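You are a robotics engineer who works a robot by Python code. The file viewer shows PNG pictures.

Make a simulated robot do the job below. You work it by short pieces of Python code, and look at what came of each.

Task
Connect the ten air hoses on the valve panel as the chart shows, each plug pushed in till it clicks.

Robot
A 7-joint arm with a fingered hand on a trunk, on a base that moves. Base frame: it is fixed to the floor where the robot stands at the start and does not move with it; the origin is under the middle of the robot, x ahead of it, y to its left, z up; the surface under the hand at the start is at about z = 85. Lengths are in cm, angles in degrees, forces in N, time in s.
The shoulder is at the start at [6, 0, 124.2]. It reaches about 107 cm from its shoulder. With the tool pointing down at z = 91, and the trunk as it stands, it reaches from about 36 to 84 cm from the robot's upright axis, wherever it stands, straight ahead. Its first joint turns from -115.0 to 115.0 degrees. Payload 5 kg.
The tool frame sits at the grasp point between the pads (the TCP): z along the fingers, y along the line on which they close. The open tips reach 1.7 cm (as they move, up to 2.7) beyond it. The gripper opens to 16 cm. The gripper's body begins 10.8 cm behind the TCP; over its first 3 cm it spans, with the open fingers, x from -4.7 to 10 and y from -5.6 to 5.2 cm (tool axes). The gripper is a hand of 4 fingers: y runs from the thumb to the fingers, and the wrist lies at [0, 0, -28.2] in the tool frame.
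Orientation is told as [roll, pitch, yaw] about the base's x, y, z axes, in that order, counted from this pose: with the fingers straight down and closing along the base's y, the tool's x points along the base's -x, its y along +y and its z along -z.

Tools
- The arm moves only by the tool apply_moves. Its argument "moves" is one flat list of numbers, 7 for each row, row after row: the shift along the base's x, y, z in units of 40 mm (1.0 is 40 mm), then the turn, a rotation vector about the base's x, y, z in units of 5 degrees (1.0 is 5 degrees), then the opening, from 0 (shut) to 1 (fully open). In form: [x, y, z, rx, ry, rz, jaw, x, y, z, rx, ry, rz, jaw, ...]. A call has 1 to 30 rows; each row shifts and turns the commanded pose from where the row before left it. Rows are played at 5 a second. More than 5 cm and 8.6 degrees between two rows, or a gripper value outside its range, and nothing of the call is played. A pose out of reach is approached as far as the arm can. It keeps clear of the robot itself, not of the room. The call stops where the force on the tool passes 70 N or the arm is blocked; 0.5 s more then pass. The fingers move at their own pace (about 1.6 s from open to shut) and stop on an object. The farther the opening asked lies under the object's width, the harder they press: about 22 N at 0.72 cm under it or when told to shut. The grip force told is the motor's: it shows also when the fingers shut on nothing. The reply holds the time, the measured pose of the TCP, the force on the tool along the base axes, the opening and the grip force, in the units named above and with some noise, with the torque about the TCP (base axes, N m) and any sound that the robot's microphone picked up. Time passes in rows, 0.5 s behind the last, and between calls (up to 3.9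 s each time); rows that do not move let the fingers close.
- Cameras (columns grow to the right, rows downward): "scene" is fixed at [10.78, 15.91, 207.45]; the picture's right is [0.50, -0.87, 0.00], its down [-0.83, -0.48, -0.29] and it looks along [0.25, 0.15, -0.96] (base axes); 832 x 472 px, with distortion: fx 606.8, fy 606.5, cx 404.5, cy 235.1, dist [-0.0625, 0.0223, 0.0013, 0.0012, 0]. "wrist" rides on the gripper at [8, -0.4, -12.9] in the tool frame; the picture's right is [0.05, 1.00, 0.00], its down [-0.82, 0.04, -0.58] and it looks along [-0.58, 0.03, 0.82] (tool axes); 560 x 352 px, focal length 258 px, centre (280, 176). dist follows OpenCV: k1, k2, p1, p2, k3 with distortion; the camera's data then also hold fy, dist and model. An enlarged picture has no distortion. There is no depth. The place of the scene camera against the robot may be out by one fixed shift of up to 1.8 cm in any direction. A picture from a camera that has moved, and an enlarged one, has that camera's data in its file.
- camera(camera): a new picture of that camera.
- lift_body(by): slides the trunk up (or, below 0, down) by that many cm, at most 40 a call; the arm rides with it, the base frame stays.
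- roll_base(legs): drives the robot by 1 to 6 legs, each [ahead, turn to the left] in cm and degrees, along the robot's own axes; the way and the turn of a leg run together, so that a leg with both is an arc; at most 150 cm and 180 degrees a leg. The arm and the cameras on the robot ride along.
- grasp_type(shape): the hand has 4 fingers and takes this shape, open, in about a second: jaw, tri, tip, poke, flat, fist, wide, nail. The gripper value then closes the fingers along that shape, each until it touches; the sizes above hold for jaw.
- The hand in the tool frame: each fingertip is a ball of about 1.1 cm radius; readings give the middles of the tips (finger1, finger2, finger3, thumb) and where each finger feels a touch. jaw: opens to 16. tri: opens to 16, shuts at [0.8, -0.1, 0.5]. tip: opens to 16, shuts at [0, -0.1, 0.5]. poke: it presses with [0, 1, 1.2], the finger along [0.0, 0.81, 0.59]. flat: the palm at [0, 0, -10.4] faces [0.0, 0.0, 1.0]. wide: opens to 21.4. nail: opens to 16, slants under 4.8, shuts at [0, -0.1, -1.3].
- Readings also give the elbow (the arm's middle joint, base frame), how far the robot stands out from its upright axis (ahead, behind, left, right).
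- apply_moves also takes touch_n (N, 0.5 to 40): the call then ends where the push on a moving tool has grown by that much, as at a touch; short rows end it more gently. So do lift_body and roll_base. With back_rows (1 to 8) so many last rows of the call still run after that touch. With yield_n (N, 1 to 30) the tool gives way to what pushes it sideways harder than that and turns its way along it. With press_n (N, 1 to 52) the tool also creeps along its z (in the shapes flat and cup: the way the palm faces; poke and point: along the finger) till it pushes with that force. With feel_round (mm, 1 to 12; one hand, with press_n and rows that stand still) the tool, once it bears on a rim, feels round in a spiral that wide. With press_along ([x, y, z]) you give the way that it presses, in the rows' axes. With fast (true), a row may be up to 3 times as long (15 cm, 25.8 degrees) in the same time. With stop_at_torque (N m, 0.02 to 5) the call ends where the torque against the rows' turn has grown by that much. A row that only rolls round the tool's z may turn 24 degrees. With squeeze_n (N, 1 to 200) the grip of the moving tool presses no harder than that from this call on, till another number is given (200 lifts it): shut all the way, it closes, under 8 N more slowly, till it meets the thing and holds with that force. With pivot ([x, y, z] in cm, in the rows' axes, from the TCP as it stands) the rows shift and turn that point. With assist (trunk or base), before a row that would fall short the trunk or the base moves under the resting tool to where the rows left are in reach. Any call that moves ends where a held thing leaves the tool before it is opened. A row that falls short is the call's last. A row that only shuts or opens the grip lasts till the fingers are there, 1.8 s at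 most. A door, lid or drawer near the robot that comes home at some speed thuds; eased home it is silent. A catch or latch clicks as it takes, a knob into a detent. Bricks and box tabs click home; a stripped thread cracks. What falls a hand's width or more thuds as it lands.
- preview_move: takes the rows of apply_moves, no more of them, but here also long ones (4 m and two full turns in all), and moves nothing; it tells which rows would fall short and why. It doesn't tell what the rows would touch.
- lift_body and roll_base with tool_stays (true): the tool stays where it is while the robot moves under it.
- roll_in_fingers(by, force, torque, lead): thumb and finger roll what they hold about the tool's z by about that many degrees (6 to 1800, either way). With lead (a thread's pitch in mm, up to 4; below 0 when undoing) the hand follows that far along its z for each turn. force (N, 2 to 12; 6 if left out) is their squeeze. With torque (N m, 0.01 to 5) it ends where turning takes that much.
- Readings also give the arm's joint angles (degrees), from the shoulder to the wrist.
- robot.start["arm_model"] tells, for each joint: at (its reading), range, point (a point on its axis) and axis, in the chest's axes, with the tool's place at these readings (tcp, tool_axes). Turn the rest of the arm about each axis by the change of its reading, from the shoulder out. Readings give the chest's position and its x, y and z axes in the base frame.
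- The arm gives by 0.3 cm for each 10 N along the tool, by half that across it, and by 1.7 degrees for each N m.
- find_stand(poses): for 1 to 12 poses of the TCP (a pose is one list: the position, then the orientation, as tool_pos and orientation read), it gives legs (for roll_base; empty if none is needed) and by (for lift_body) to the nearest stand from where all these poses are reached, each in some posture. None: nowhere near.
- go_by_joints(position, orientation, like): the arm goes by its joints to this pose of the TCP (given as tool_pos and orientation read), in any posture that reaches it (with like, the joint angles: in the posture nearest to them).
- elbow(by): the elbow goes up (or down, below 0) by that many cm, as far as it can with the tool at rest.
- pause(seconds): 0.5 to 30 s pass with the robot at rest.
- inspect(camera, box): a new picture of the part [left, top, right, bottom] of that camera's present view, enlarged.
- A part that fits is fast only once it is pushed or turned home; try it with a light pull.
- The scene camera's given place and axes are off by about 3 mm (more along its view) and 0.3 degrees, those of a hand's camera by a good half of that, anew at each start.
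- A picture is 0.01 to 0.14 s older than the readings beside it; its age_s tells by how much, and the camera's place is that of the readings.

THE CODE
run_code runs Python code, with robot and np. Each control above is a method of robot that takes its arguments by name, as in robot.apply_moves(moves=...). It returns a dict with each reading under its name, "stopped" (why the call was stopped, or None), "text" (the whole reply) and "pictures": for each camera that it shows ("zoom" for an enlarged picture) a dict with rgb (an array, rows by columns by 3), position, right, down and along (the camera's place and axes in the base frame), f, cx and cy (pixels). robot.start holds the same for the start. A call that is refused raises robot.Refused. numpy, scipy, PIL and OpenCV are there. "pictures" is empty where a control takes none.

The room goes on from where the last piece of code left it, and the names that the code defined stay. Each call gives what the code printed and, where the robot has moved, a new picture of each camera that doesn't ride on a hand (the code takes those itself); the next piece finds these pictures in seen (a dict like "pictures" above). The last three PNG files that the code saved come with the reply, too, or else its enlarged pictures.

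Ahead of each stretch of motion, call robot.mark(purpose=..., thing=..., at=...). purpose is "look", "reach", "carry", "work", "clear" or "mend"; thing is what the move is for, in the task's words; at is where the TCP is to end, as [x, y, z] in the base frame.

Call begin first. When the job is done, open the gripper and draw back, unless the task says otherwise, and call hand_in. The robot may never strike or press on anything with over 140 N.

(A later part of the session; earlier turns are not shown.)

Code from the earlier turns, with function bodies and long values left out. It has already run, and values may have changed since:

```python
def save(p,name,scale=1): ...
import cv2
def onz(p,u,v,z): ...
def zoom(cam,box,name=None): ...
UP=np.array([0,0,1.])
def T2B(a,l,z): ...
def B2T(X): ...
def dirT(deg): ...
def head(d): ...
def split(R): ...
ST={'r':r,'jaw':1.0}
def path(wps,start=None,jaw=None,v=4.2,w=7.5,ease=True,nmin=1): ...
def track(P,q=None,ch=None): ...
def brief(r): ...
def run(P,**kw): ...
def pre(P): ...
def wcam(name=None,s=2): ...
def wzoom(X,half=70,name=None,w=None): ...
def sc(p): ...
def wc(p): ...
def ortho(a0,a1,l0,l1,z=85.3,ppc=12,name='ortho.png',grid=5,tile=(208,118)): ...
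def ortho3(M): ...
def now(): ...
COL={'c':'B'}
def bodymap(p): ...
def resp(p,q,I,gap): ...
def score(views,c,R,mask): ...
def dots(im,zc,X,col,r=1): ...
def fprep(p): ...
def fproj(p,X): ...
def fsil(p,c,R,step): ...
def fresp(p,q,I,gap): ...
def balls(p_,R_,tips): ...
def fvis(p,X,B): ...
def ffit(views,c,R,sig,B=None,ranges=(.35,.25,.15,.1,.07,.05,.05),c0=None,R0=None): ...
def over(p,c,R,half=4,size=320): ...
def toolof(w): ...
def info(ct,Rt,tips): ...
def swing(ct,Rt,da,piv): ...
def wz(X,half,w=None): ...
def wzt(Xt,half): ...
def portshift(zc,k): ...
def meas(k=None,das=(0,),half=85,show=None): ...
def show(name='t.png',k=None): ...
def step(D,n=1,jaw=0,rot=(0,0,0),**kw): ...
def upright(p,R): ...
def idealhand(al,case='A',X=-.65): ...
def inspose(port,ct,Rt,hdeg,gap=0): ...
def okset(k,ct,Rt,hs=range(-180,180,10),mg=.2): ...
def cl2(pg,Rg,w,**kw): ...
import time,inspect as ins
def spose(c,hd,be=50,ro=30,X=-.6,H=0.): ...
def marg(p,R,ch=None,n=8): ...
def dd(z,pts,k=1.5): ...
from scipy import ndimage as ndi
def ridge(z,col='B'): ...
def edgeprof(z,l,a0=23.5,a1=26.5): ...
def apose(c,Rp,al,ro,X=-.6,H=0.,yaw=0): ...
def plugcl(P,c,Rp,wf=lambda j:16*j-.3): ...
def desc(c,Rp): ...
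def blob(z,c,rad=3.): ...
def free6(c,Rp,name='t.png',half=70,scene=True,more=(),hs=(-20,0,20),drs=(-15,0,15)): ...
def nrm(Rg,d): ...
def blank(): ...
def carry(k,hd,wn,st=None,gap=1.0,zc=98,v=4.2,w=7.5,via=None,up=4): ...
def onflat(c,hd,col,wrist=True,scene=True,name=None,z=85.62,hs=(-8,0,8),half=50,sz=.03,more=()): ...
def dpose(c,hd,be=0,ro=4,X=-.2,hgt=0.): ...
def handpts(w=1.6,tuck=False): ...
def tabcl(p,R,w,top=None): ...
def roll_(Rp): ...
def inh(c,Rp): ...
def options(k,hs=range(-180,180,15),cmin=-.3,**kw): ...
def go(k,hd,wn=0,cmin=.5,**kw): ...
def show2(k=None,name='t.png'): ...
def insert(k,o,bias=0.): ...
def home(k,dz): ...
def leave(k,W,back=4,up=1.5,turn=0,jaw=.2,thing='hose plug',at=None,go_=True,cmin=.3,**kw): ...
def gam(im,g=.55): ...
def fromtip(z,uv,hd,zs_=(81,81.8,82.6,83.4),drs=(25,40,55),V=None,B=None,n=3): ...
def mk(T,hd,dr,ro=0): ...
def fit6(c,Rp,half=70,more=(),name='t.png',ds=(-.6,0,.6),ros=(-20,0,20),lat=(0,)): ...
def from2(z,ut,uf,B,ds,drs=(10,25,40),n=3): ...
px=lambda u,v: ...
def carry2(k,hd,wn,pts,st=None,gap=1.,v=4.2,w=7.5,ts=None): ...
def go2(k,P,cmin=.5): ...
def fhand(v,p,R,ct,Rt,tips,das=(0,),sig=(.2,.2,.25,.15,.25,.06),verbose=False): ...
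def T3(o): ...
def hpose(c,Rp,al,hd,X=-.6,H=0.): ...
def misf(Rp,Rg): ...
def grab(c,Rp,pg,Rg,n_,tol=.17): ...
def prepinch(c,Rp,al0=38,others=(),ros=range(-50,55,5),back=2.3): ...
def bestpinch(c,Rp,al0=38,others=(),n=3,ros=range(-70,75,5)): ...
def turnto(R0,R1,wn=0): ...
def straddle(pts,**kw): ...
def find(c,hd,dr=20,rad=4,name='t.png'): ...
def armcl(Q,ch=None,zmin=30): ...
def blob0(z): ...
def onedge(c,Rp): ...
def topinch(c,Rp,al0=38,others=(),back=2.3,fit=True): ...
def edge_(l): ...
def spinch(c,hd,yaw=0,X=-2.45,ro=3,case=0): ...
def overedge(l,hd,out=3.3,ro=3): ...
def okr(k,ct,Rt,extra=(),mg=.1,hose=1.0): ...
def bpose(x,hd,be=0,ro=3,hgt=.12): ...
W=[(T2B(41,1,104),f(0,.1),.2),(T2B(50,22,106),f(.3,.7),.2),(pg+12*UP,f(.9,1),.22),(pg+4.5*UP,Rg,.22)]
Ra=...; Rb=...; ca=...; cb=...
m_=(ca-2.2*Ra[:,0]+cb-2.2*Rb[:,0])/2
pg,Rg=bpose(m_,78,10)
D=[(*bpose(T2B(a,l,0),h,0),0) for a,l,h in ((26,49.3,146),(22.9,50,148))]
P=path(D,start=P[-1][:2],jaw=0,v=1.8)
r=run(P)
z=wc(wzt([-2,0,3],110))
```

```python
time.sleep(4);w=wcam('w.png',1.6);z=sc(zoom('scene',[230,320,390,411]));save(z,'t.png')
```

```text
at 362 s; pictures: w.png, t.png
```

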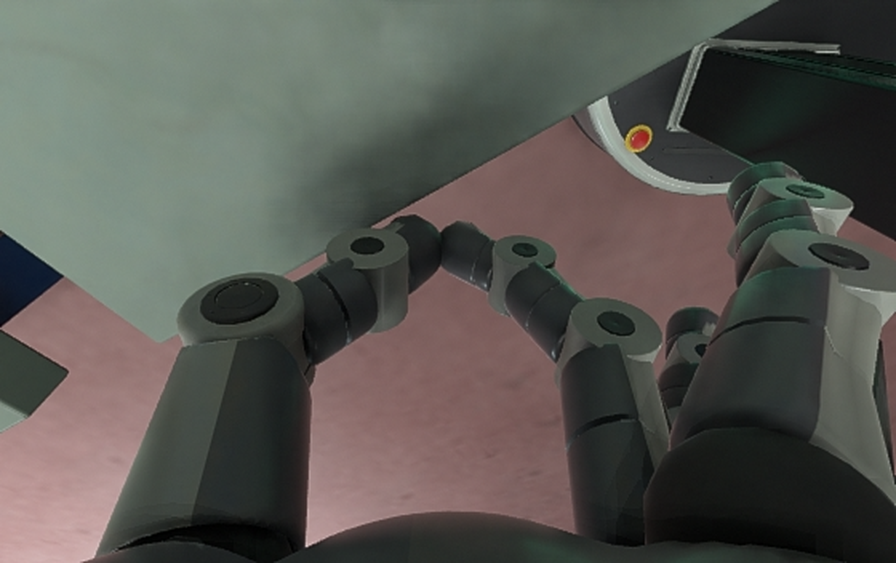

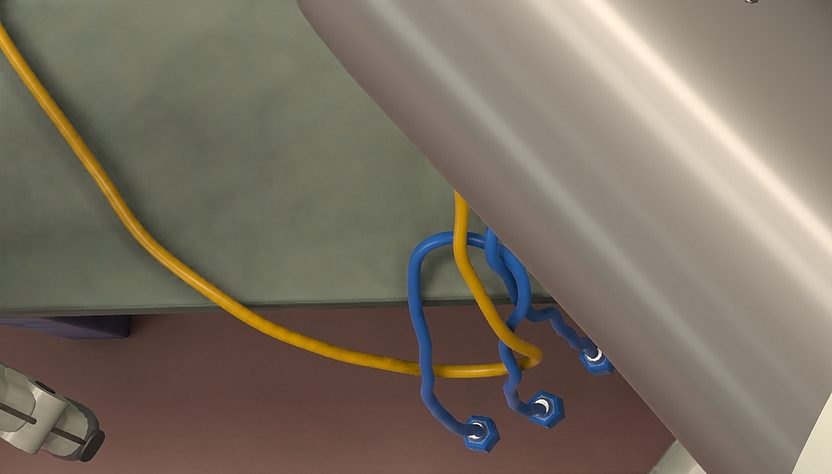

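```python
zs=sc(zoom('scene',[260,365,340,410]));COL['c']='B';m=fprep(zs)[...,0]>30;D_=cv2.distanceTransform(m.astype(np.uint8),cv2.DIST_L2,5);lab,n=ndi.label(D_>.75*D_.max());UV=[ndi.center_of_mass(lab==i+1)[::-1] for i in range(n)];UV.sort()
for uv in UV: print(np.round(uv),[B2T(onz(zs,*uv,z_))[:2] for z_ in (55,62,69)],round(float(D_[int(uv[1]),int(uv[0])]),1))
c=onz(zs,*UV[0],62);Rp=mk((0,0,0),180,85)[1];pg,Rg,n_=hpose(c,Rp,35,150);p0,R0=now();f=turnto(R0,Rg,-1 if (split(Rg)[1]-split(R0)[1]+180)%360-180>0 else 0)
P=path([(T2B(19,50,95),f(.2,.1),.15),(T2B(11,46,93),f(.7,.4),.2),(T2B(9,40,78),f(.97,.9),.25),(pg+11*n_+3*UP,Rg,.25)],w=13);Q,e,m=track(P);print(len(P),[float(round(tabcl(p,R,2.9),0)) for p,R,j in P[::2]],armcl(Q)[::2],round(e,1),m.round(),pre(P));save(zs,'t.png',.5)
```

```text
[704.  80.] [array([27.78, 27.65]), array([27.26, 26.74]), array([26.74, 25.84])] 20.2
turn -177
21 [-0.0, 5.0, 9.0, 10.0, 11.0, 13.0, 13.0, 9.0, 7.0, 2.0, -1.0] [20. 26. 27. 28. 28. 28. 26. 23. 18. 11.] 0.0 [17. 55. 98. 44. 43. 83. 40.] every row is in reach
at 364 s; pictures: scene, t.png
```

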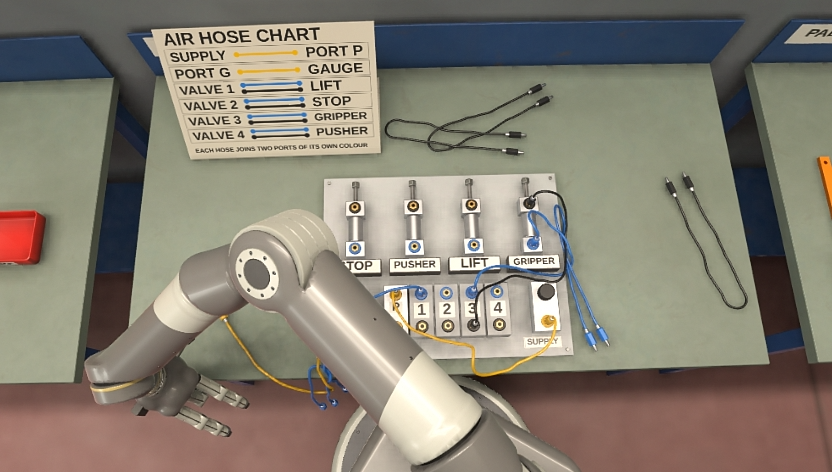

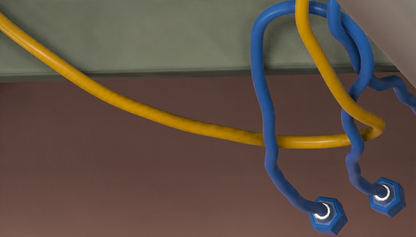

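```python
for uv in ((656,432),(774,392)): print([B2T(onz(zs,*uv,z_)) for z_ in (55,62,69)])
c=onz(zs,656,432,62);pg,Rg,n_=hpose(c,Rp,35,155);f=turnto(R0,Rg,-1 if (split(Rg)[1]-split(R0)[1]+180)%360-180>0 else 0)
P=path([(T2B(19,51,95),f(.2,.1),.15),(T2B(10,47,93),f(.7,.4),.2),(T2B(8,41,78),f(.97,.9),.25),(pg+10*dirT(140)+3*UP,Rg,.25)],w=13);Q,e,m=track(P);cl=[float(round(tabcl(p,R,2.9),0)) for p,R,j in P[2:]];t=pre(P);print(len(P),cl,armcl(Q)[::2],round(e,1),m.round(),t)
if t.startswith('every') and min(cl)>1:
    robot.mark(purpose='reach',thing='blue hose plug',at=pg.tolist());r=run(P,fast=True);print(armcl([r['joint angles']]));w=wcam('t.png',1.4)
```

```text
[array([19.66, 28.64, 55.  ]), array([19.51, 27.69, 62.  ]), array([19.36, 26.74, 69.  ])]
[array([20.52, 25.87, 55.  ]), array([20.33, 25.04, 62.  ]), array([20.14, 24.22, 69.  ])]
turn -172
20 [6.0, 8.0, 9.0, 9.0, 10.0, 11.0, 12.0, 13.0, 14.0, 14.0, 13.0, 11.0, 10.0, 9.0, 8.0, 7.0, 6.0, 5.0] [20. 26. 27. 28. 29. 29. 26. 23. 18. 14.] 0.0 [16. 50. 98. 45. 38. 81. 39.] every row is in reach
t 368.5 T [11.72 34.61 66.  ] o [-2.7, -30.3, 7.8] F [-0.2, 0.6, -0.3] M [0.0, 0.03, 0.01] w 3.94 g 0.0 q [-100  100   31   85 -113   72   74] stop: None
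   | joints allow a turn about the tool's z of: [40.0, -40.0]
[16.]
at 369 s; pictures: scene, t.png
```

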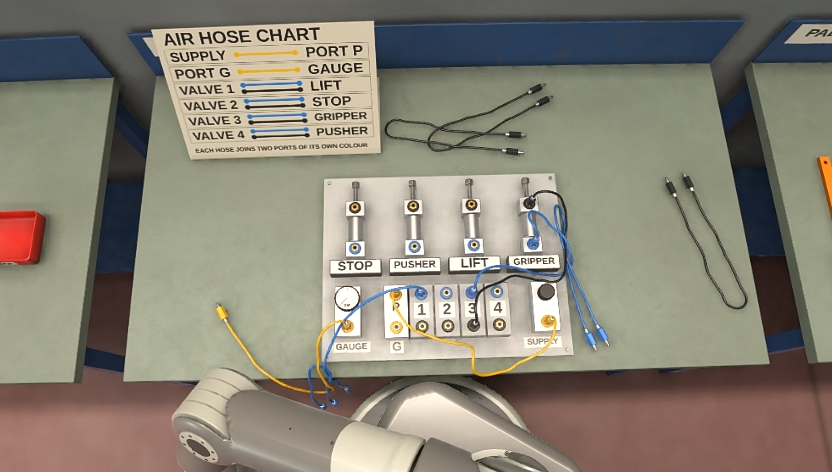

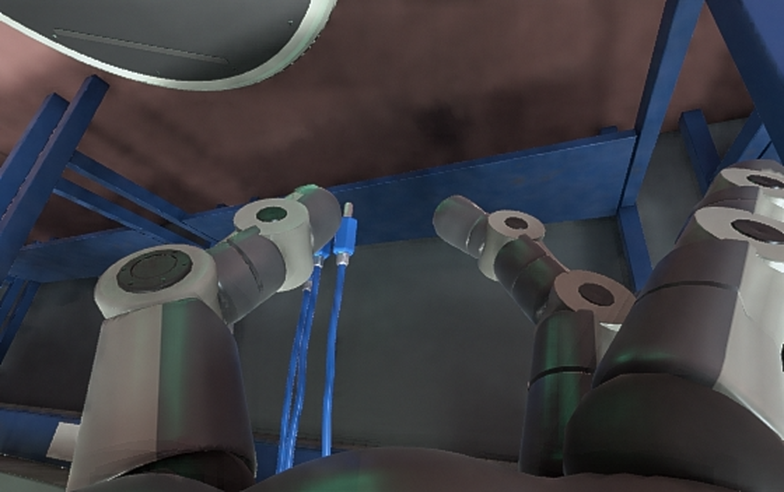

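```python
zs=sc(zoom('scene',[290,380,360,420]));W_=wc(w);c=T3([(W_,346/1.4,235/1.4),(zs,*blob(zs,c,1.5))]);print(B2T(c))
c,Rp=fit6(c,Rp,name=None,half=50,lat=(-.3,.3));ortho(16,48,4,50,ppc=17,name='t.png')
```

```text
[19.49 27.68 61.84]
plug [19.3  27.71 62.13] hd 168 droop 86 roll -3 q 0.64 s 2.5 2nd [19.29 27.71 62.14]
at 369 s; pictures: t.png
```

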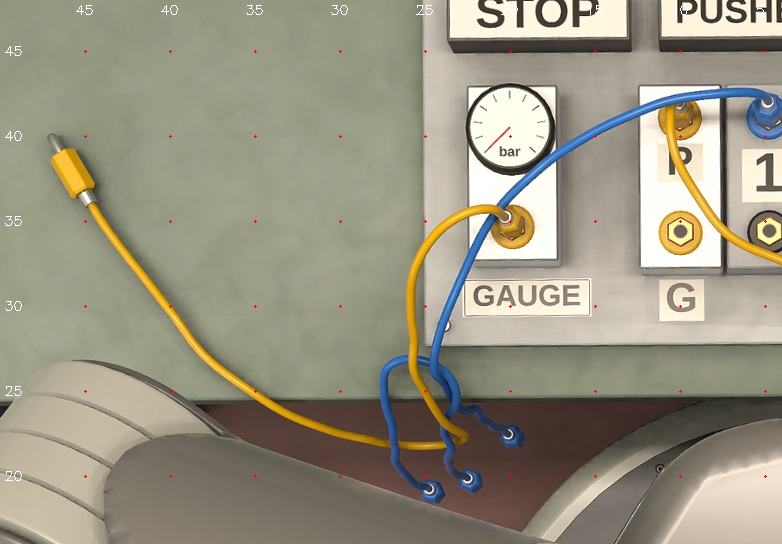

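```python
def dangle(c,Rp,hd0,al=33,span=27,back=3.2):
    hd=min(range(hd0-span,hd0+span+1,3),key=lambda h:misf(Rp,hpose(c,Rp,al,h)[1])+.3*abs(h-hd0));pg,Rg,n_=hpose(c,Rp,al,hd)
    P=path([(pg+back*n_,Rg,.18)],v=2.5);t=pre(P+[(pg,Rg,.15)]);print(hd,round(misf(Rp,Rg)),round(tabcl(pg,Rg,2.6),1),t)
    if not t.startswith('every'): blank();return c,Rp,False
    run(P);c,Rp=fit6(c,Rp,name=None,lat=(-.3,.3))
    hd=min(range(hd-15,hd+16,3),key=lambda h:misf(Rp,hpose(c,Rp,al,h)[1])+.4*abs(h-hd));pg,Rg,n_=hpose(c,Rp,al,hd);print(hd,round(misf(Rp,Rg)))
    return c,Rp,grab(c,Rp,pg,Rg,n_)
c,Rp,ok=dangle(c,Rp,145)
if ok: print(okr('STb',ST['ct'],ST['Rt']),'|',okr('2b',ST['ct'],ST['Rt']))
```

```text
142 1 -1.3 every row is in reach
t 369.8 T [16.81 29.73 63.36] o [-1.5, -29.3, -5.9] F [0.2, -0.4, -0.6] M [-0.01, -0.01, 0.0] w 2.84 g 0.1 q [ -92  101   27   86 -110   65   83] stop: None
   | joints allow a turn about the tool's z of: [10.0, -250.0]
plug [19.43 27.69 62.05] hd 172 droop 87 roll -5 q 0.44 s 1.6 2nd [19.44 27.69 62.04]
145 2
t 371.1 T [19.37 27.85 63.28] o [-1.8, -30.0, -3.0] F [-0.1, 0.3, 0.1] M [0.02, 0.05, 0.02] w 2.36 g 0.1 q [ -90  100   24   89 -113   63   84] stop: None
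   | joints allow a turn about the tool's z of: [20.0, -220.0]
c [ 0.25 -0.12  1.14] alpha 33.3 side 0.2 pinch X -0.69 H 0.10 q 0.52 tilt 3.5 
w 1.05 g 21.9 ['touch: [-, [-0.07, 0.71, 0.52], -, [-0.02, -0.7, 0.43]]']
c [ 0.22 -0.14  1.13] alpha 34.3 side -1.4 pinch X -0.73 H 0.22 q 0.82 tilt 5.2 
-180..-140 -55..-50 -35..65 85..175 | -120..-100 -60..-55 60..100 120..130
at 373 s; pictures: scene, t.png
```

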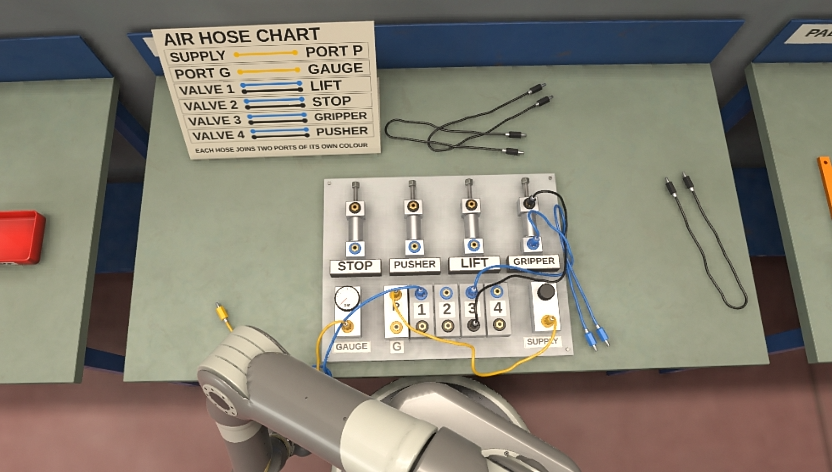

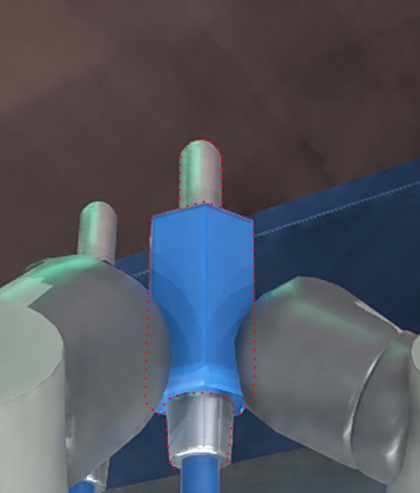

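```python
for hd in (55,65,90):
    P=carry2('STb',hd,0,[(12,36,65),(11,44,80),(16,48,96),(34,46,101),(50,37,100),(52,23,99)],ts=[.02,.1,.25,.5,.8,.95,1],w=8);Q,e,m=track(P)
    print(hd,len(P),[float(round(tabcl(p,R,1.4),0)) for p,R,j in P[:9]],armcl(Q).min(),round(e,1),m.round(),pre(P))
blank()
```

```text
55 28 [-1.0, -1.0, -0.0, 2.0, 3.0, 3.0, 3.0, 3.0, 2.0] 8.0 0.0 [16. 52. 96. 51. 51. 59. 90.] every row is in reach
65 28 [-1.0, -1.0, -0.0, 2.0, 3.0, 3.0, 3.0, 3.0, 2.0] 8.0 0.0 [16. 52. 96. 53. 51. 60. 90.] every row is in reach
90 28 [-1.0, -1.0, -0.0, 2.0, 3.0, 4.0, 4.0, 3.0, 2.0] 8.0 0.0 [16. 52. 96. 56. 51. 64. 91.] every row is in reach
at 373 s; pictures: scene, t.png
```

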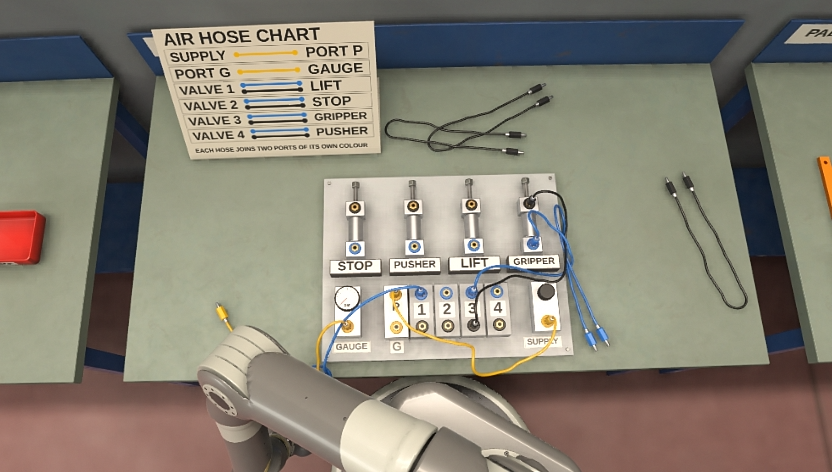

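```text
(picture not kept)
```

```python
P=carry2('STb',55,0,[(11.5,36,65),(10,44,80),(15,48,96),(34,46,101),(50,37,100),(52,23,99)],ts=[.02,.1,.25,.5,.8,.95,1],w=8);o=go2('STb',P,cmin=-.6)
```

```text
28 clear 0.3 every row is in reach
t 378.5 T [50.21 18.42 94.79] o [2.1, -34.7, -96.2] F [-0.2, -1.1, 0.2] M [0.02, -0.03, -0.02] w 1.05 g 22.5 q [-45  70  30  76 -70  95  66] stop: None
   | touch: [-, [-0.04, 0.7, 0.49], -, [0.01, -0.68, 0.46]]
   | joints allow a turn about the tool's z of: [110.0, -240.0]
c [ 0.34 -0.13  1.17] alpha 43.2 side -0.8 pinch X -0.85 H 0.33 q 0.97 tilt 8.6  | tip-port [0.31 0.55 0.74] portshift [ 0.24 -0.15 -0.02] 0.81
at 378 s; pictures: scene, t.png
```

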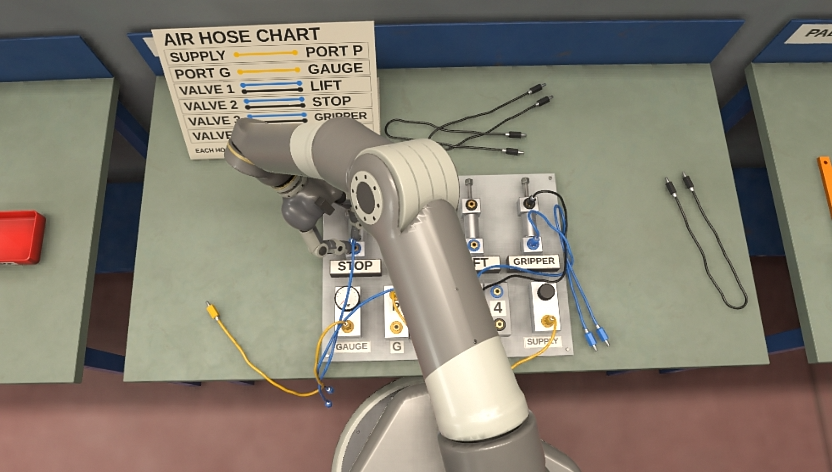

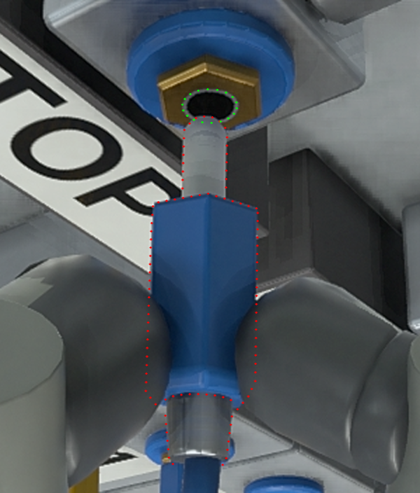

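```python
print(insert('STb',o,bias=-.04));ortho(16,54,8,50,ppc=15,name='ortho.png')
```

```text
enter depth 0.28 F [-0.1, 0.3, 3.9] None
c [ 0.36 -0.13  1.11] alpha 43.6 side -1.3 pinch X -0.83 H 0.28 q 0.89 tilt 2.5  | tip-port [ 0.06  0.04 -0.4 ] portshift [ 0.05 -0.04  0.03] 0.72
False
at 381 s; pictures: scene, t.png, ortho.png
```

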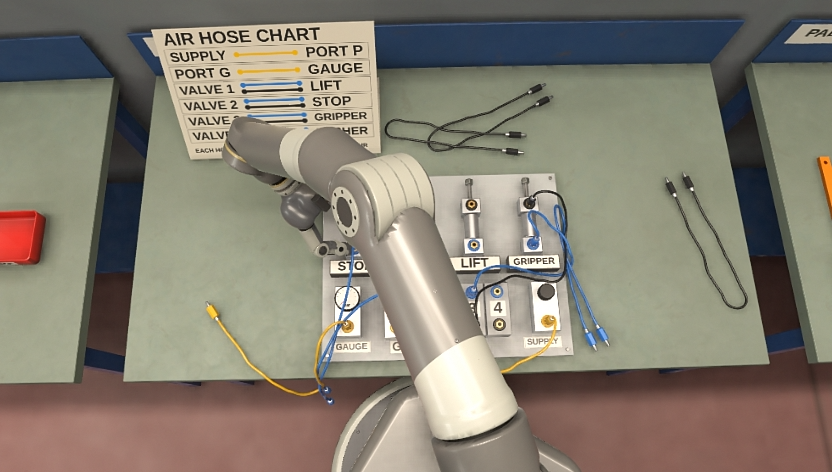

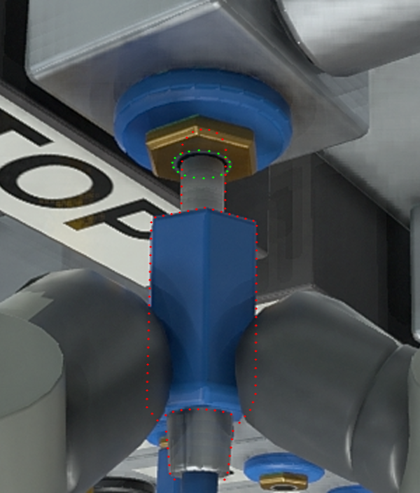

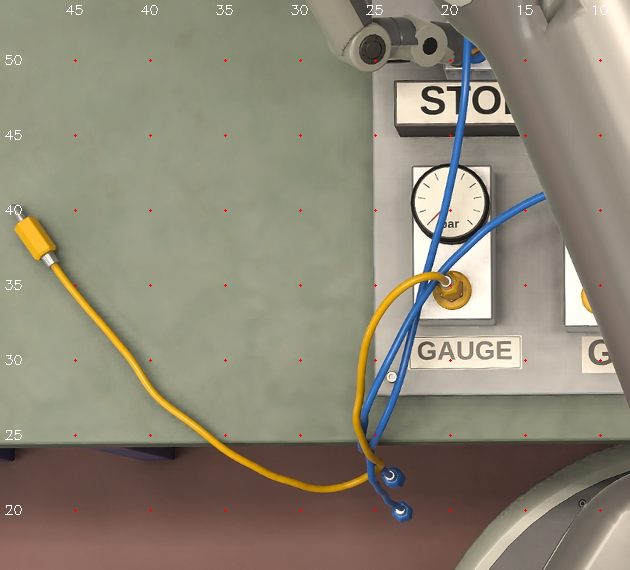

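```python
print(home('STb',1.45));z=sc(zoom('scene',[290,345,370,415]));save(z,'z.png',.8)
```

```text
push F [-1.6, 2.5, 15.0] snap True None ['heard: snap']
pull F [-2.6, 1.8, -9.1]
c [ 0.45 -0.16  1.05] alpha 43.3 side -1.3 pinch X -0.78 H 0.10 q 0.70 tilt 2.2  | tip-port [ 0.09 -0.02 -1.11] portshift [ 0.04 -0.05  0.08] 0.38
True
at 384 s; pictures: scene, t.png, z.png
```

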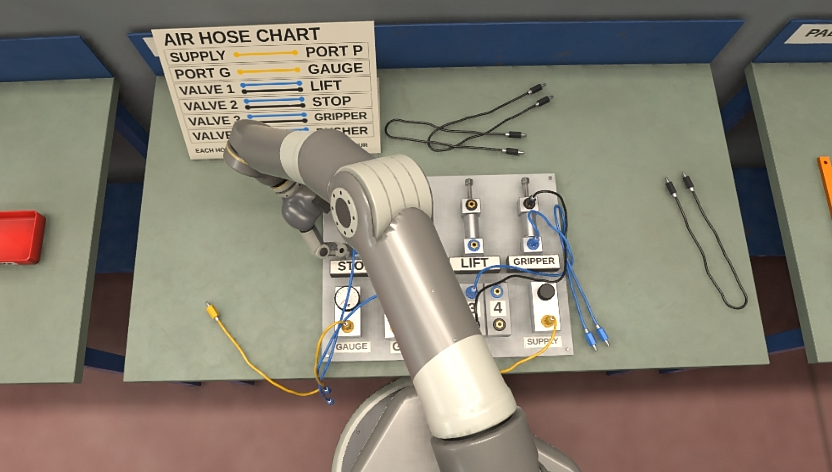

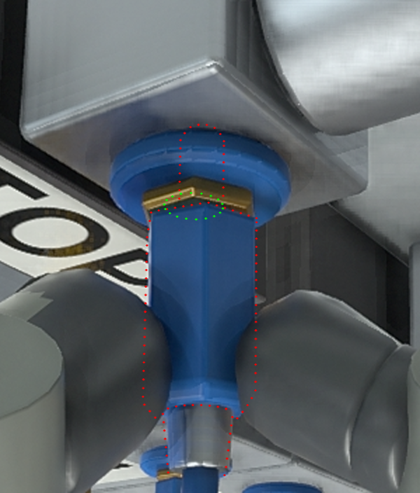

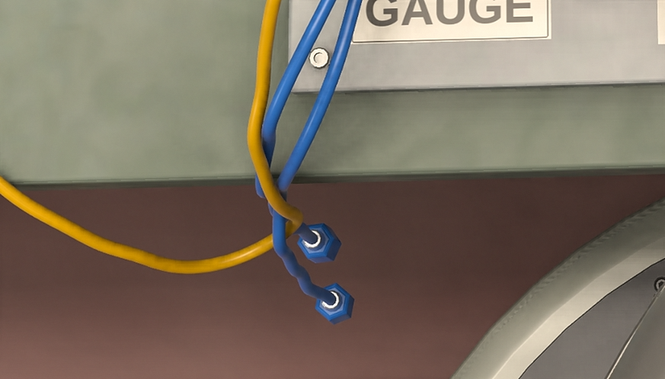

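```python
z=sc(z);c=onz(z,335/.8,305/.8,60);c2=onz(z,320/.8,243/.8,62);print(B2T(c),B2T(c2));Rp=mk((0,0,0),180,86)[1]
pg,Rg,n_=hpose(c,Rp,33,150);p0,R0=now();f=turnto(R0,Rg)
W=[(T2B(50,33,101),f(.08),.2),(T2B(28,46,101),f(.6),.2),(T2B(10,46,93),f(.9),.2),(T2B(8,40,77),f(1),.25),(pg+9*dirT(142)+2*UP,Rg,.25)]
r=leave('STb',W,thing='blue hose plug',at=pg,w=8)
if r: w=wcam('t.png',1.2)
```

```text
[20.66 26.27 60.  ] [23.23 26.72 62.  ]
turn 97
27 [2.2, 3.2, 4.1, 6.3, 8.2, 9, 9, 9, 9, 9, 9, 9, 9, 9, 9, 9, 9, 8.8, 7.5, 7.6, 8.0, 7.9, 6.9, 5.4, 3.6, 2.6] every row is in reach
t 391.0 T [12.86 32.6  63.61] o [-2.2, -29.5, 2.2] F [0.2, 0.7, -0.7] M [0.02, -0.02, 0.02] w 4.06 g 0.0 q [ -99  102   28   84 -110   67   78] stop: None
   | out of reach, approached as far as the arm can: row 26 (row 26: the arm would meet the robot's body; short by 0.9 cm and 0.0 degrees)
   | joints allow a turn about the tool's z of: [0.0, -50.0]
at 391 s; pictures: scene, t.png
```

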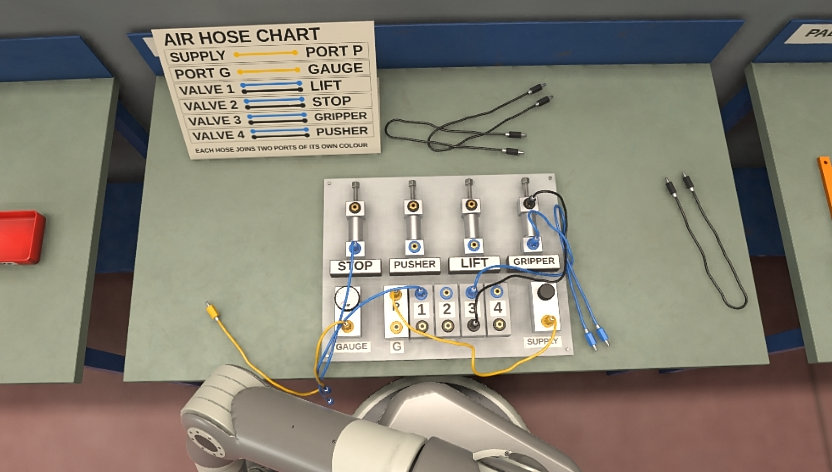

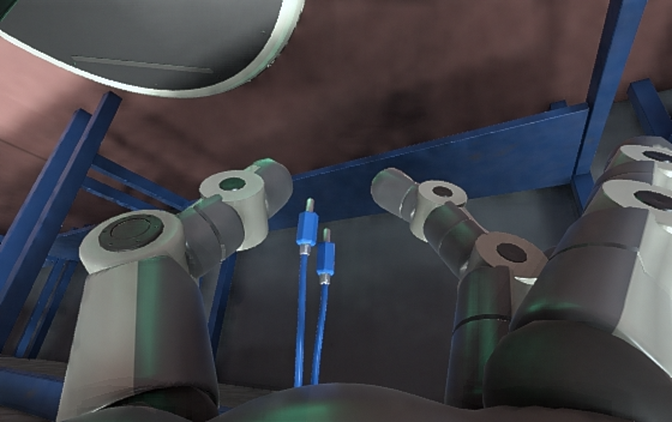

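```python
r=robot.lift_body(by=-7,tool_stays=True);ST['r']=r;brief(r);COL['c']='B'
W_=wc(wcam());zs=sc(zoom('scene',[295,385,365,425]));c=T3([(W_,307/1.2,229/1.2),(zs,*blob(zs,c,1.2))]);print(B2T(c))
c,Rp=fit6(c,Rp,name=None,half=50,lat=(-.3,.3));c,Rp,ok=dangle(c,Rp,155,al=31)
if ok: print(okr('2b',ST['ct'],ST['Rt']))
```

```text
t 392.8 T [12.87 32.58 63.65] o [-2.3, -29.5, 2.2] F [-0.1, -0.6, -0.6] M [0.02, -0.02, 0.04] w 4.06 g 0.0 q [ -97   92   29   95 -108   69   80] stop: None
[20.58 26.02 61.69]
plug [20.71 25.93 61.67] hd 139 droop 88 roll -1 q 0.75 s 3.0 2nd [20.71 25.94 61.67]
170 0 -1.1 every row is in reach
t 394.0 T [17.17 26.57 62.82] o [1.1, -28.9, 20.8] F [0.4, -1.0, 0.2] M [0.0, 0.03, 0.0] w 2.6 g 0.0 q [ -99   90   19  111 -133   63   94] stop: None
   | joints allow a turn about the tool's z of: [100.0, -20.0]
plug [20.59 25.82 61.72] hd 133 droop 87 roll -8 q 0.65 s 2.5 2nd [20.59 25.82 61.72]
170 1
t 395.3 T [20.45 25.98 62.7 ] o [1.7, -28.8, 20.4] F [0.7, 0.2, 0.0] M [0.01, 0.01, 0.03] w 2.26 g 0.1 q [ -95   89   16  112 -136   61   95] stop: None
   | joints allow a turn about the tool's z of: [100.0, -30.0]
c [ 0.33 -0.25  0.95] alpha 30.4 side 0.5 pinch X -0.43 H -0.16 q 0.48 tilt 2.4 
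w 0.87 g 22.0 ['touch: [-, [0.0, 0.75, 0.64], -, [-0.06, -0.64, 0.41]]']
c [ 0.22 -0.14  1.06] alpha 32.2 side -2.3 pinch X -0.58 H 0.11 q 0.64 tilt 3.3 
-120..-95 -55..-50 60..100 120..130
at 397 s; pictures: scene, t.png
```

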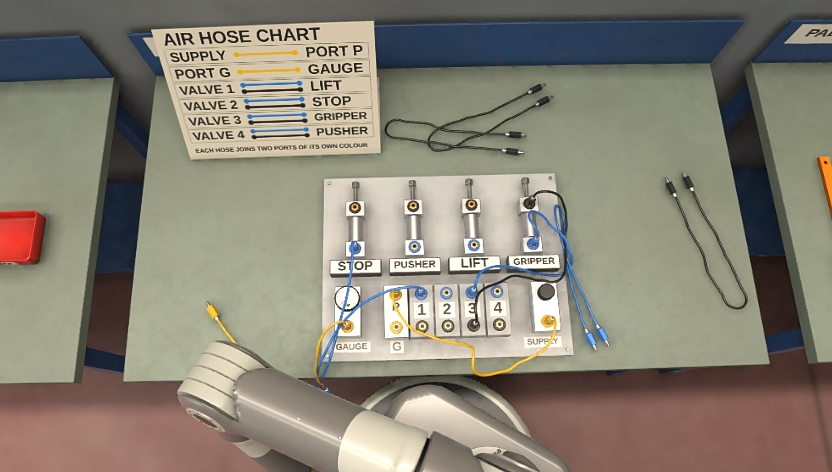

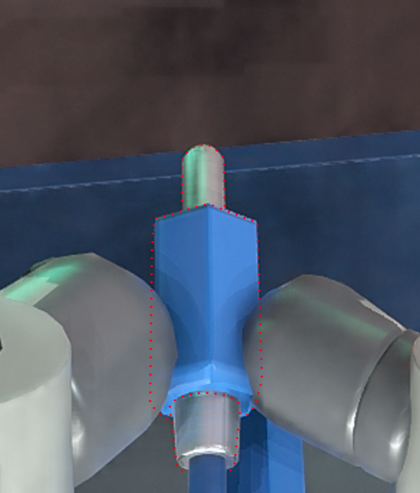

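```python
pi,Ri=inspose('2b',ST['ct'],ST['Rt'],-107,1.);T=B2T(pi)
P=carry2('2b',-107,0,[(14,32,66),(14,37,83),(21,38,101),(42,30,107),(48,12,105),(T[0]+1.5,T[1]+1,102)],ts=[.0,.03,.1,.45,.9,.98,.99,1],w=8);Q,e,m=track(P)
print(len(P),[float(round(tabcl(p,R,1.4),0)) for p,R,j in P[:11]],armcl(Q).min(),round(e,1),m.round(),pre(P));blank()
```

```text
29 [-1.0, 0.0, 3.0, 5.0, 6.0, 6.0, 6.0, 5.0, 6.0, 8.0, 10.0] 10.0 0.0 [14. 40. 69.  5. 30. 83. 38.] every row is in reach
at 397 s; pictures: scene, t.png
```

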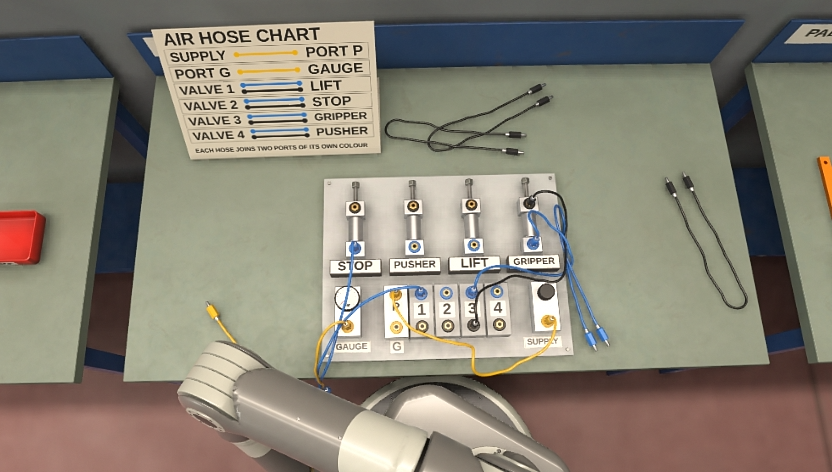

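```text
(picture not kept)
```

```python
o=go2('2b',P)
```

```text
29 clear 2.0 every row is in reach
t 402.8 T [40.1  -0.63 94.91] o [2.9, -32.2, 99.4] F [0.0, -0.6, 0.0] M [0.02, 0.01, -0.04] w 0.88 g 22.2 q [  49   61   61  140  -69   26 -136] stop: None
   | touch: [-, [-0.01, 0.71, 0.61], -, [-0.05, -0.78, 0.4]]
   | joints allow a turn about the tool's z of: [360.0, -40.0]
c [ 0.25 -0.14  1.07] alpha 32.8 side -1.6 pinch X -0.61 H 0.09 q 0.50 tilt 0.9  | tip-port [-0.12 -0.22  1.2 ] portshift [ 0.11 -0.04 -0.01] 0.97
at 403 s; pictures: scene, t.png
```

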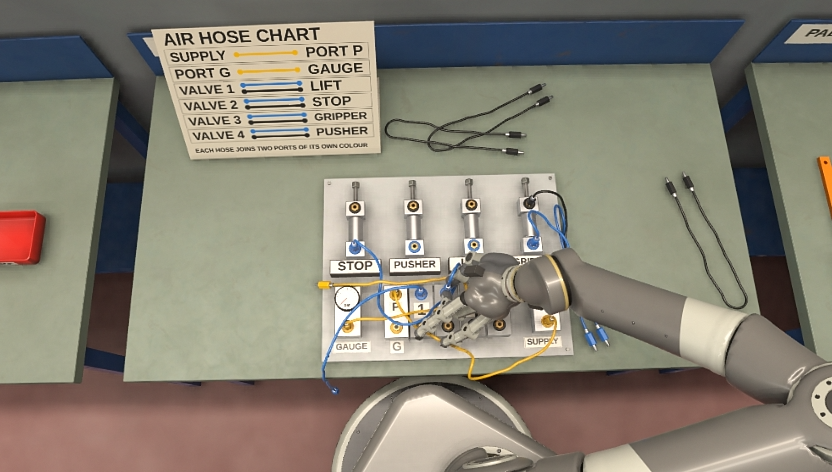

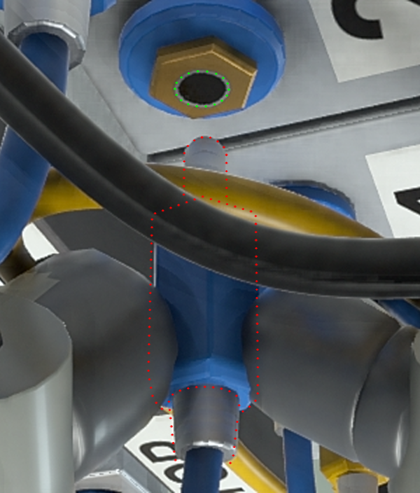

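```python
z=sc(zoom('scene',[305,245,505,358]));save(z,'z.png',1.3);w=wcam('t.png',1.5)
```

```text
at 403 s; pictures: z.png, t.png
```

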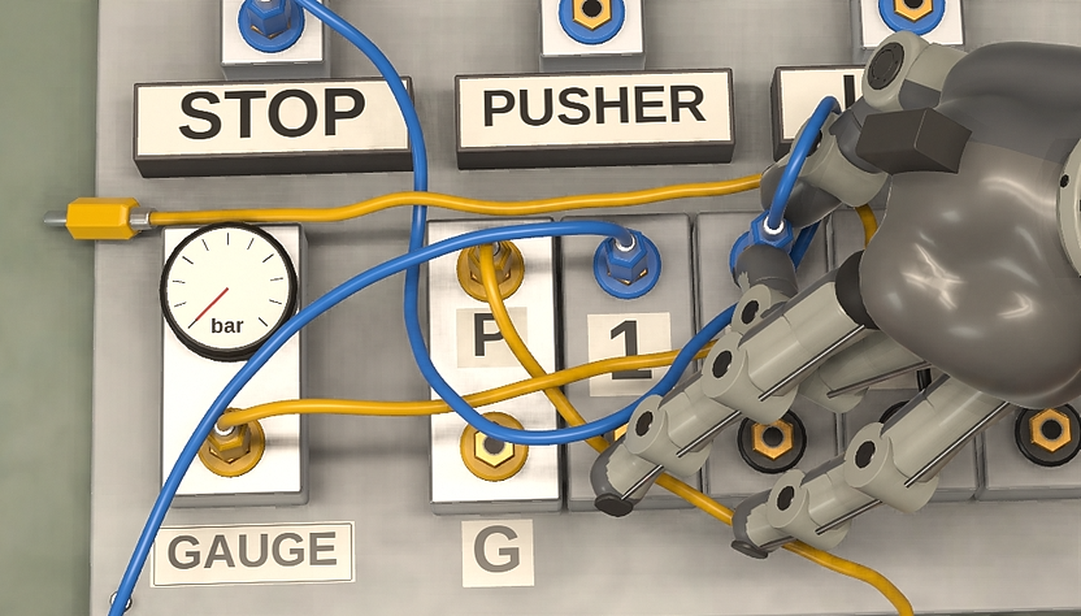

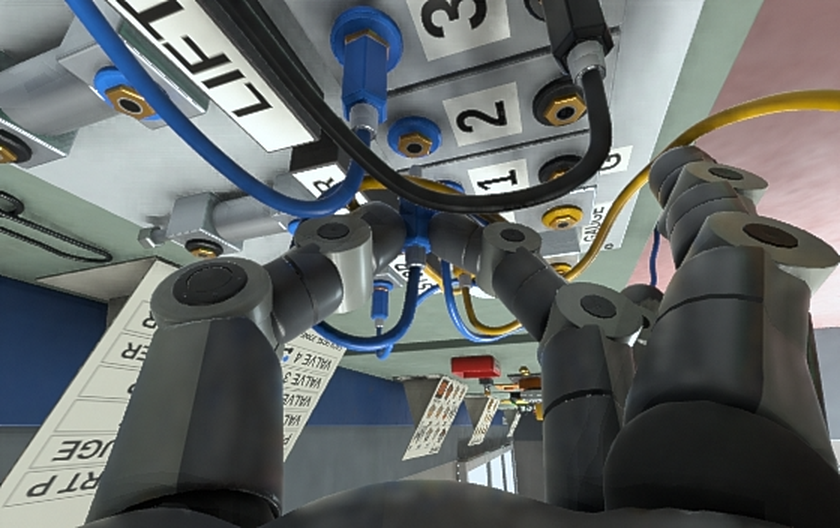

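```python
print(insert('2b',o,bias=.02))
```

```text
enter depth 0.64 F [-0.8, -1.0, 4.8] None
push F [1.4, -3.9, 22.0] snap True None ['heard: snap']
pull F [0.1, -2.1, -11.3]
c [ 0.24 -0.09  1.17] alpha 34.1 side -0.6 pinch X -0.76 H 0.21 q 0.66 tilt 2.8  | tip-port [-0.08 -0.03 -1.36] portshift [-0.01 -0.07 -0.17] 0.22
True
at 407 s; pictures: scene, t.png
```

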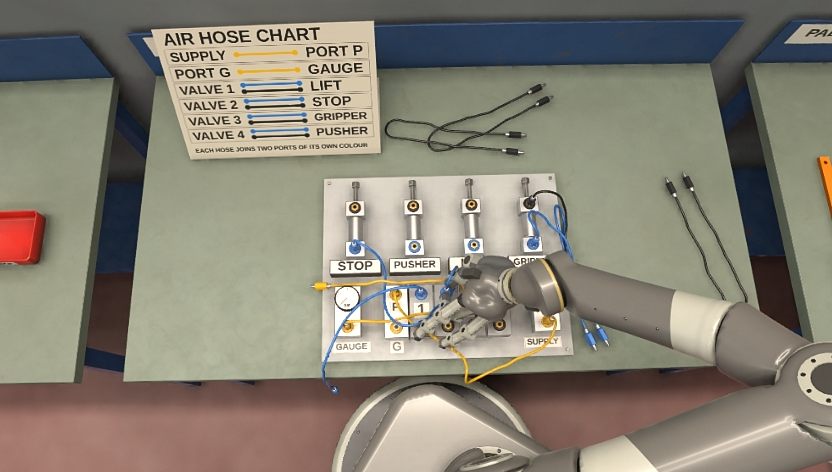

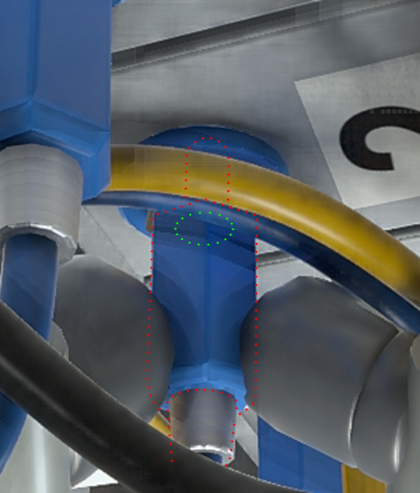

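```python
p0,R0=now();pg,Rg=dpose(T2B(43,25,89),90,be=15,ro=3);f=turnto(R0,Rg)
W=[(T2B(40,-3,104),f(0,.1),.2),(T2B(44,12,107),f(.45,.7),.2),(T2B(43,25,100),Rg,.2)]
r=leave('2b',W,back=2,up=3,thing='yellow hose plug',at=pg,w=12,fast=True)
if r: w=wcam('t.png',1.5)
```

```text
turn -158
19 [1.2, 1.9, 5.1, 8.3, 8.7, 9, 9, 9, 9, 9, 9, 9, 9, 9, 8.7, 8.1, 7.5, 7.2] every row is in reach
t 411.6 T [ 43.08  24.97 100.2 ] o [3.3, 14.8, -58.0] F [-0.3, -0.4, 0.2] M [0.0, -0.04, -0.02] w 3.2 g 0.0 q [-37  28  27 127  -8  21  26] stop: None
   | joints allow a turn about the tool's z of: [210.0, -240.0]
at 412 s; pictures: scene, t.png
```

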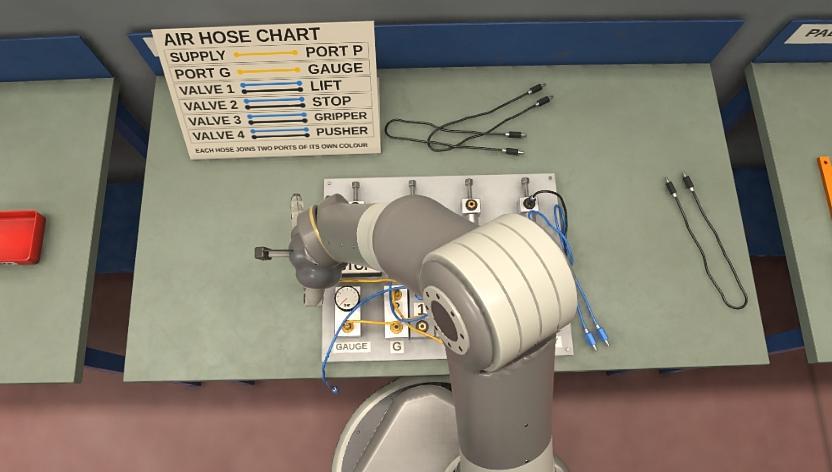

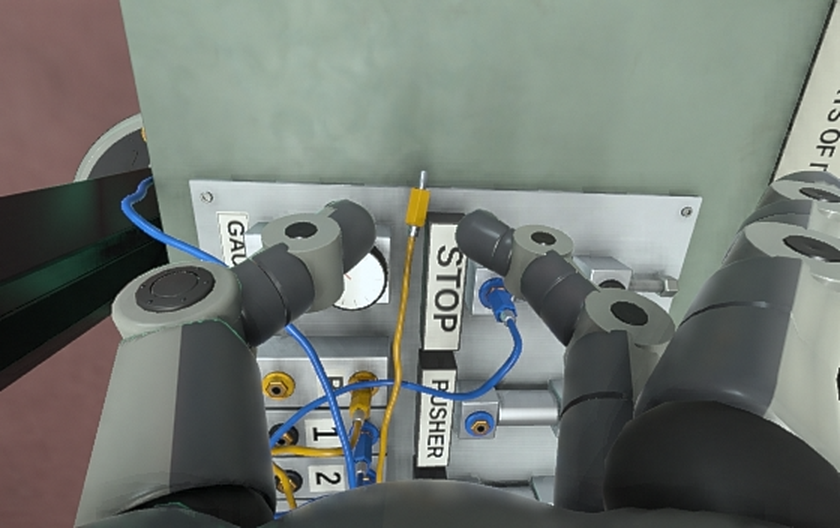

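```python
import inspect as _i, types
fs=[(k,v) for k,v in globals().items() if isinstance(v,types.FunctionType) and v.__module__ in (None,'__main__',globals().get('__name__'))]
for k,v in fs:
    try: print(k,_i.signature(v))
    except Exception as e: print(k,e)
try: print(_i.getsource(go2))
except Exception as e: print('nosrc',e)
```

```text
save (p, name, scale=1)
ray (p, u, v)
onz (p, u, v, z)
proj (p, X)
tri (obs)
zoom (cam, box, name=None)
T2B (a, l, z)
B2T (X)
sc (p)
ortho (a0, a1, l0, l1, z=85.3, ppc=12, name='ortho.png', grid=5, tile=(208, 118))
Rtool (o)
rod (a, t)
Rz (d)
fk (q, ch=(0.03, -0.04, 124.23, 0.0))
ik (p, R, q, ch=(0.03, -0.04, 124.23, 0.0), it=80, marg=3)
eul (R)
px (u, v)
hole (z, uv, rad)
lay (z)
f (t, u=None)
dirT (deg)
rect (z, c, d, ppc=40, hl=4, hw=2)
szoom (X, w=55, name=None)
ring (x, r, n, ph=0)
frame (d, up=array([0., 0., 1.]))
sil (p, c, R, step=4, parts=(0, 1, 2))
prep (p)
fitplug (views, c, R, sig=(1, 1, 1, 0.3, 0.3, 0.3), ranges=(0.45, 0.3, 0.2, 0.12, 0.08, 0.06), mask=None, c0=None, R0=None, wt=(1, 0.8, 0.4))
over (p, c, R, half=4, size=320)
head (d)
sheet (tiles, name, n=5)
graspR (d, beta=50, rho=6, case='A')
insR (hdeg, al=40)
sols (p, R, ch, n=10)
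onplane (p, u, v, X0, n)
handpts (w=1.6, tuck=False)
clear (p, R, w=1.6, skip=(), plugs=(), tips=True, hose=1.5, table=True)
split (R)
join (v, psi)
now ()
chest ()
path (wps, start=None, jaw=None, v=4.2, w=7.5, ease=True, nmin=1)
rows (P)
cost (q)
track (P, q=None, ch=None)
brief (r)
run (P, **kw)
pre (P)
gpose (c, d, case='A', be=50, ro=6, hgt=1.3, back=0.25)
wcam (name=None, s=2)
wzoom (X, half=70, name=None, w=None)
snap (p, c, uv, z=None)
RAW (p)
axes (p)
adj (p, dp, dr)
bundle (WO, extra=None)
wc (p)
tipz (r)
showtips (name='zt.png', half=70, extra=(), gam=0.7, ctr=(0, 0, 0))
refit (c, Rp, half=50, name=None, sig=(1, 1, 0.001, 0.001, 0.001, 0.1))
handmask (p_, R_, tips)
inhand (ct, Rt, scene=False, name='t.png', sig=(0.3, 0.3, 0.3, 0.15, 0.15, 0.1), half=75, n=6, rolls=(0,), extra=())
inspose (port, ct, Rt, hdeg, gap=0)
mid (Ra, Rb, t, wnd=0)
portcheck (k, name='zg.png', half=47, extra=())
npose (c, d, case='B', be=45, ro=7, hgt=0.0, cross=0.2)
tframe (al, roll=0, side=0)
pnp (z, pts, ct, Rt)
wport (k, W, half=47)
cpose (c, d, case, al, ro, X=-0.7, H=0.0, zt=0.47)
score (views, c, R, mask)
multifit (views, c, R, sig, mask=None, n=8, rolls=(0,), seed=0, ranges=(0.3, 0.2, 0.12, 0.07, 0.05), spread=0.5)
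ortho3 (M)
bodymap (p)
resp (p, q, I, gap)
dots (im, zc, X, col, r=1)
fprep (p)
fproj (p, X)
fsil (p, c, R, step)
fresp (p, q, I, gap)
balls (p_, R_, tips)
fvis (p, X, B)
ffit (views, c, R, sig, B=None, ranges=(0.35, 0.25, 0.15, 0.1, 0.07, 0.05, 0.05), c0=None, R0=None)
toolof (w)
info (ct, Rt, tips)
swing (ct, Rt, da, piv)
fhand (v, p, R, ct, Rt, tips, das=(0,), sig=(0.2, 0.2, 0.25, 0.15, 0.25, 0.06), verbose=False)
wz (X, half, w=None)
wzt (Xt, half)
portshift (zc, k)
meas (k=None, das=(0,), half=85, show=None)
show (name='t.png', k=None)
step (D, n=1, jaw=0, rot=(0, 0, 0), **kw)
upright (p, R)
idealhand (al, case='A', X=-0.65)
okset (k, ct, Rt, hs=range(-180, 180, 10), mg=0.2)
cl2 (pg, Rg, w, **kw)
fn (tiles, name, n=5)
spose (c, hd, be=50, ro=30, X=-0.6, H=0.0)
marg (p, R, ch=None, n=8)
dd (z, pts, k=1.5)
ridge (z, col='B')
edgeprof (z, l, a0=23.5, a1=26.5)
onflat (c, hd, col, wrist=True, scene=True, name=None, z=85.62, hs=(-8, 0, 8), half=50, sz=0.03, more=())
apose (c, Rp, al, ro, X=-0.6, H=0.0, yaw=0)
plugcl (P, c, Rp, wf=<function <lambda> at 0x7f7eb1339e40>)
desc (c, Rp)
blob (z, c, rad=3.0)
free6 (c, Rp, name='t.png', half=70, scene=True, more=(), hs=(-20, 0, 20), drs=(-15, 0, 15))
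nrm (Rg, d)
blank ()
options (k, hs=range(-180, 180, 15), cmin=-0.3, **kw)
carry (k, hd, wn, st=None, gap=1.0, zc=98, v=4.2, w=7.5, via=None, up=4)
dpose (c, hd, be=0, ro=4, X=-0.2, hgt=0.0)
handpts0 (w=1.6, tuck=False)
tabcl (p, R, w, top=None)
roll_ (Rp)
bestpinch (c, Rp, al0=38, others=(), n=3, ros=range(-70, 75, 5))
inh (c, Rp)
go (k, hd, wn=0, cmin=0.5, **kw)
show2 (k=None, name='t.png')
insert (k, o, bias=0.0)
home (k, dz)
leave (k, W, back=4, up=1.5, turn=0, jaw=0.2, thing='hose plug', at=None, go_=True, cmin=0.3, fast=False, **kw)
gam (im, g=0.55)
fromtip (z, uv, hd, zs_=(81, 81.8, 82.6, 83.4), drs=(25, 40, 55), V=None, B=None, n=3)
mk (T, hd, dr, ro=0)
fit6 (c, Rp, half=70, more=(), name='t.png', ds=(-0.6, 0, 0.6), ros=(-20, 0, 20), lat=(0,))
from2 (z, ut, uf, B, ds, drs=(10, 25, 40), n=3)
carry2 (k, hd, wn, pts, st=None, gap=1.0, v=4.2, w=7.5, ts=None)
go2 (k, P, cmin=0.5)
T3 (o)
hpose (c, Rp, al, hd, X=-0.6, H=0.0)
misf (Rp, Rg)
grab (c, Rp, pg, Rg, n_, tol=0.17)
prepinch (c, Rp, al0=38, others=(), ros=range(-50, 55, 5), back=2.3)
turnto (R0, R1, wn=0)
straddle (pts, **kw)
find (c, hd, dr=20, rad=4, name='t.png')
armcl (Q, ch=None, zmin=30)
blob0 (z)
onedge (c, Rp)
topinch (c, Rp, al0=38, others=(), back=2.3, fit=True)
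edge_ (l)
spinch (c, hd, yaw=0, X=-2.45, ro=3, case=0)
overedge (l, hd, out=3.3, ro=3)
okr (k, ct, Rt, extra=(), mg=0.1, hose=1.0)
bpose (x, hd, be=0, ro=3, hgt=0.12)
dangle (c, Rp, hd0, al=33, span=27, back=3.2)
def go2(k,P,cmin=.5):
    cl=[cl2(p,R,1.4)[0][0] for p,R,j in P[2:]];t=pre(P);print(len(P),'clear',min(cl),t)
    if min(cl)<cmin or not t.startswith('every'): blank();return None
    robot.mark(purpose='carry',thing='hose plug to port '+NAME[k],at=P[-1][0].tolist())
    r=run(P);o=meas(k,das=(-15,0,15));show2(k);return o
at 412 s; pictures: none, as the robot has not moved
```

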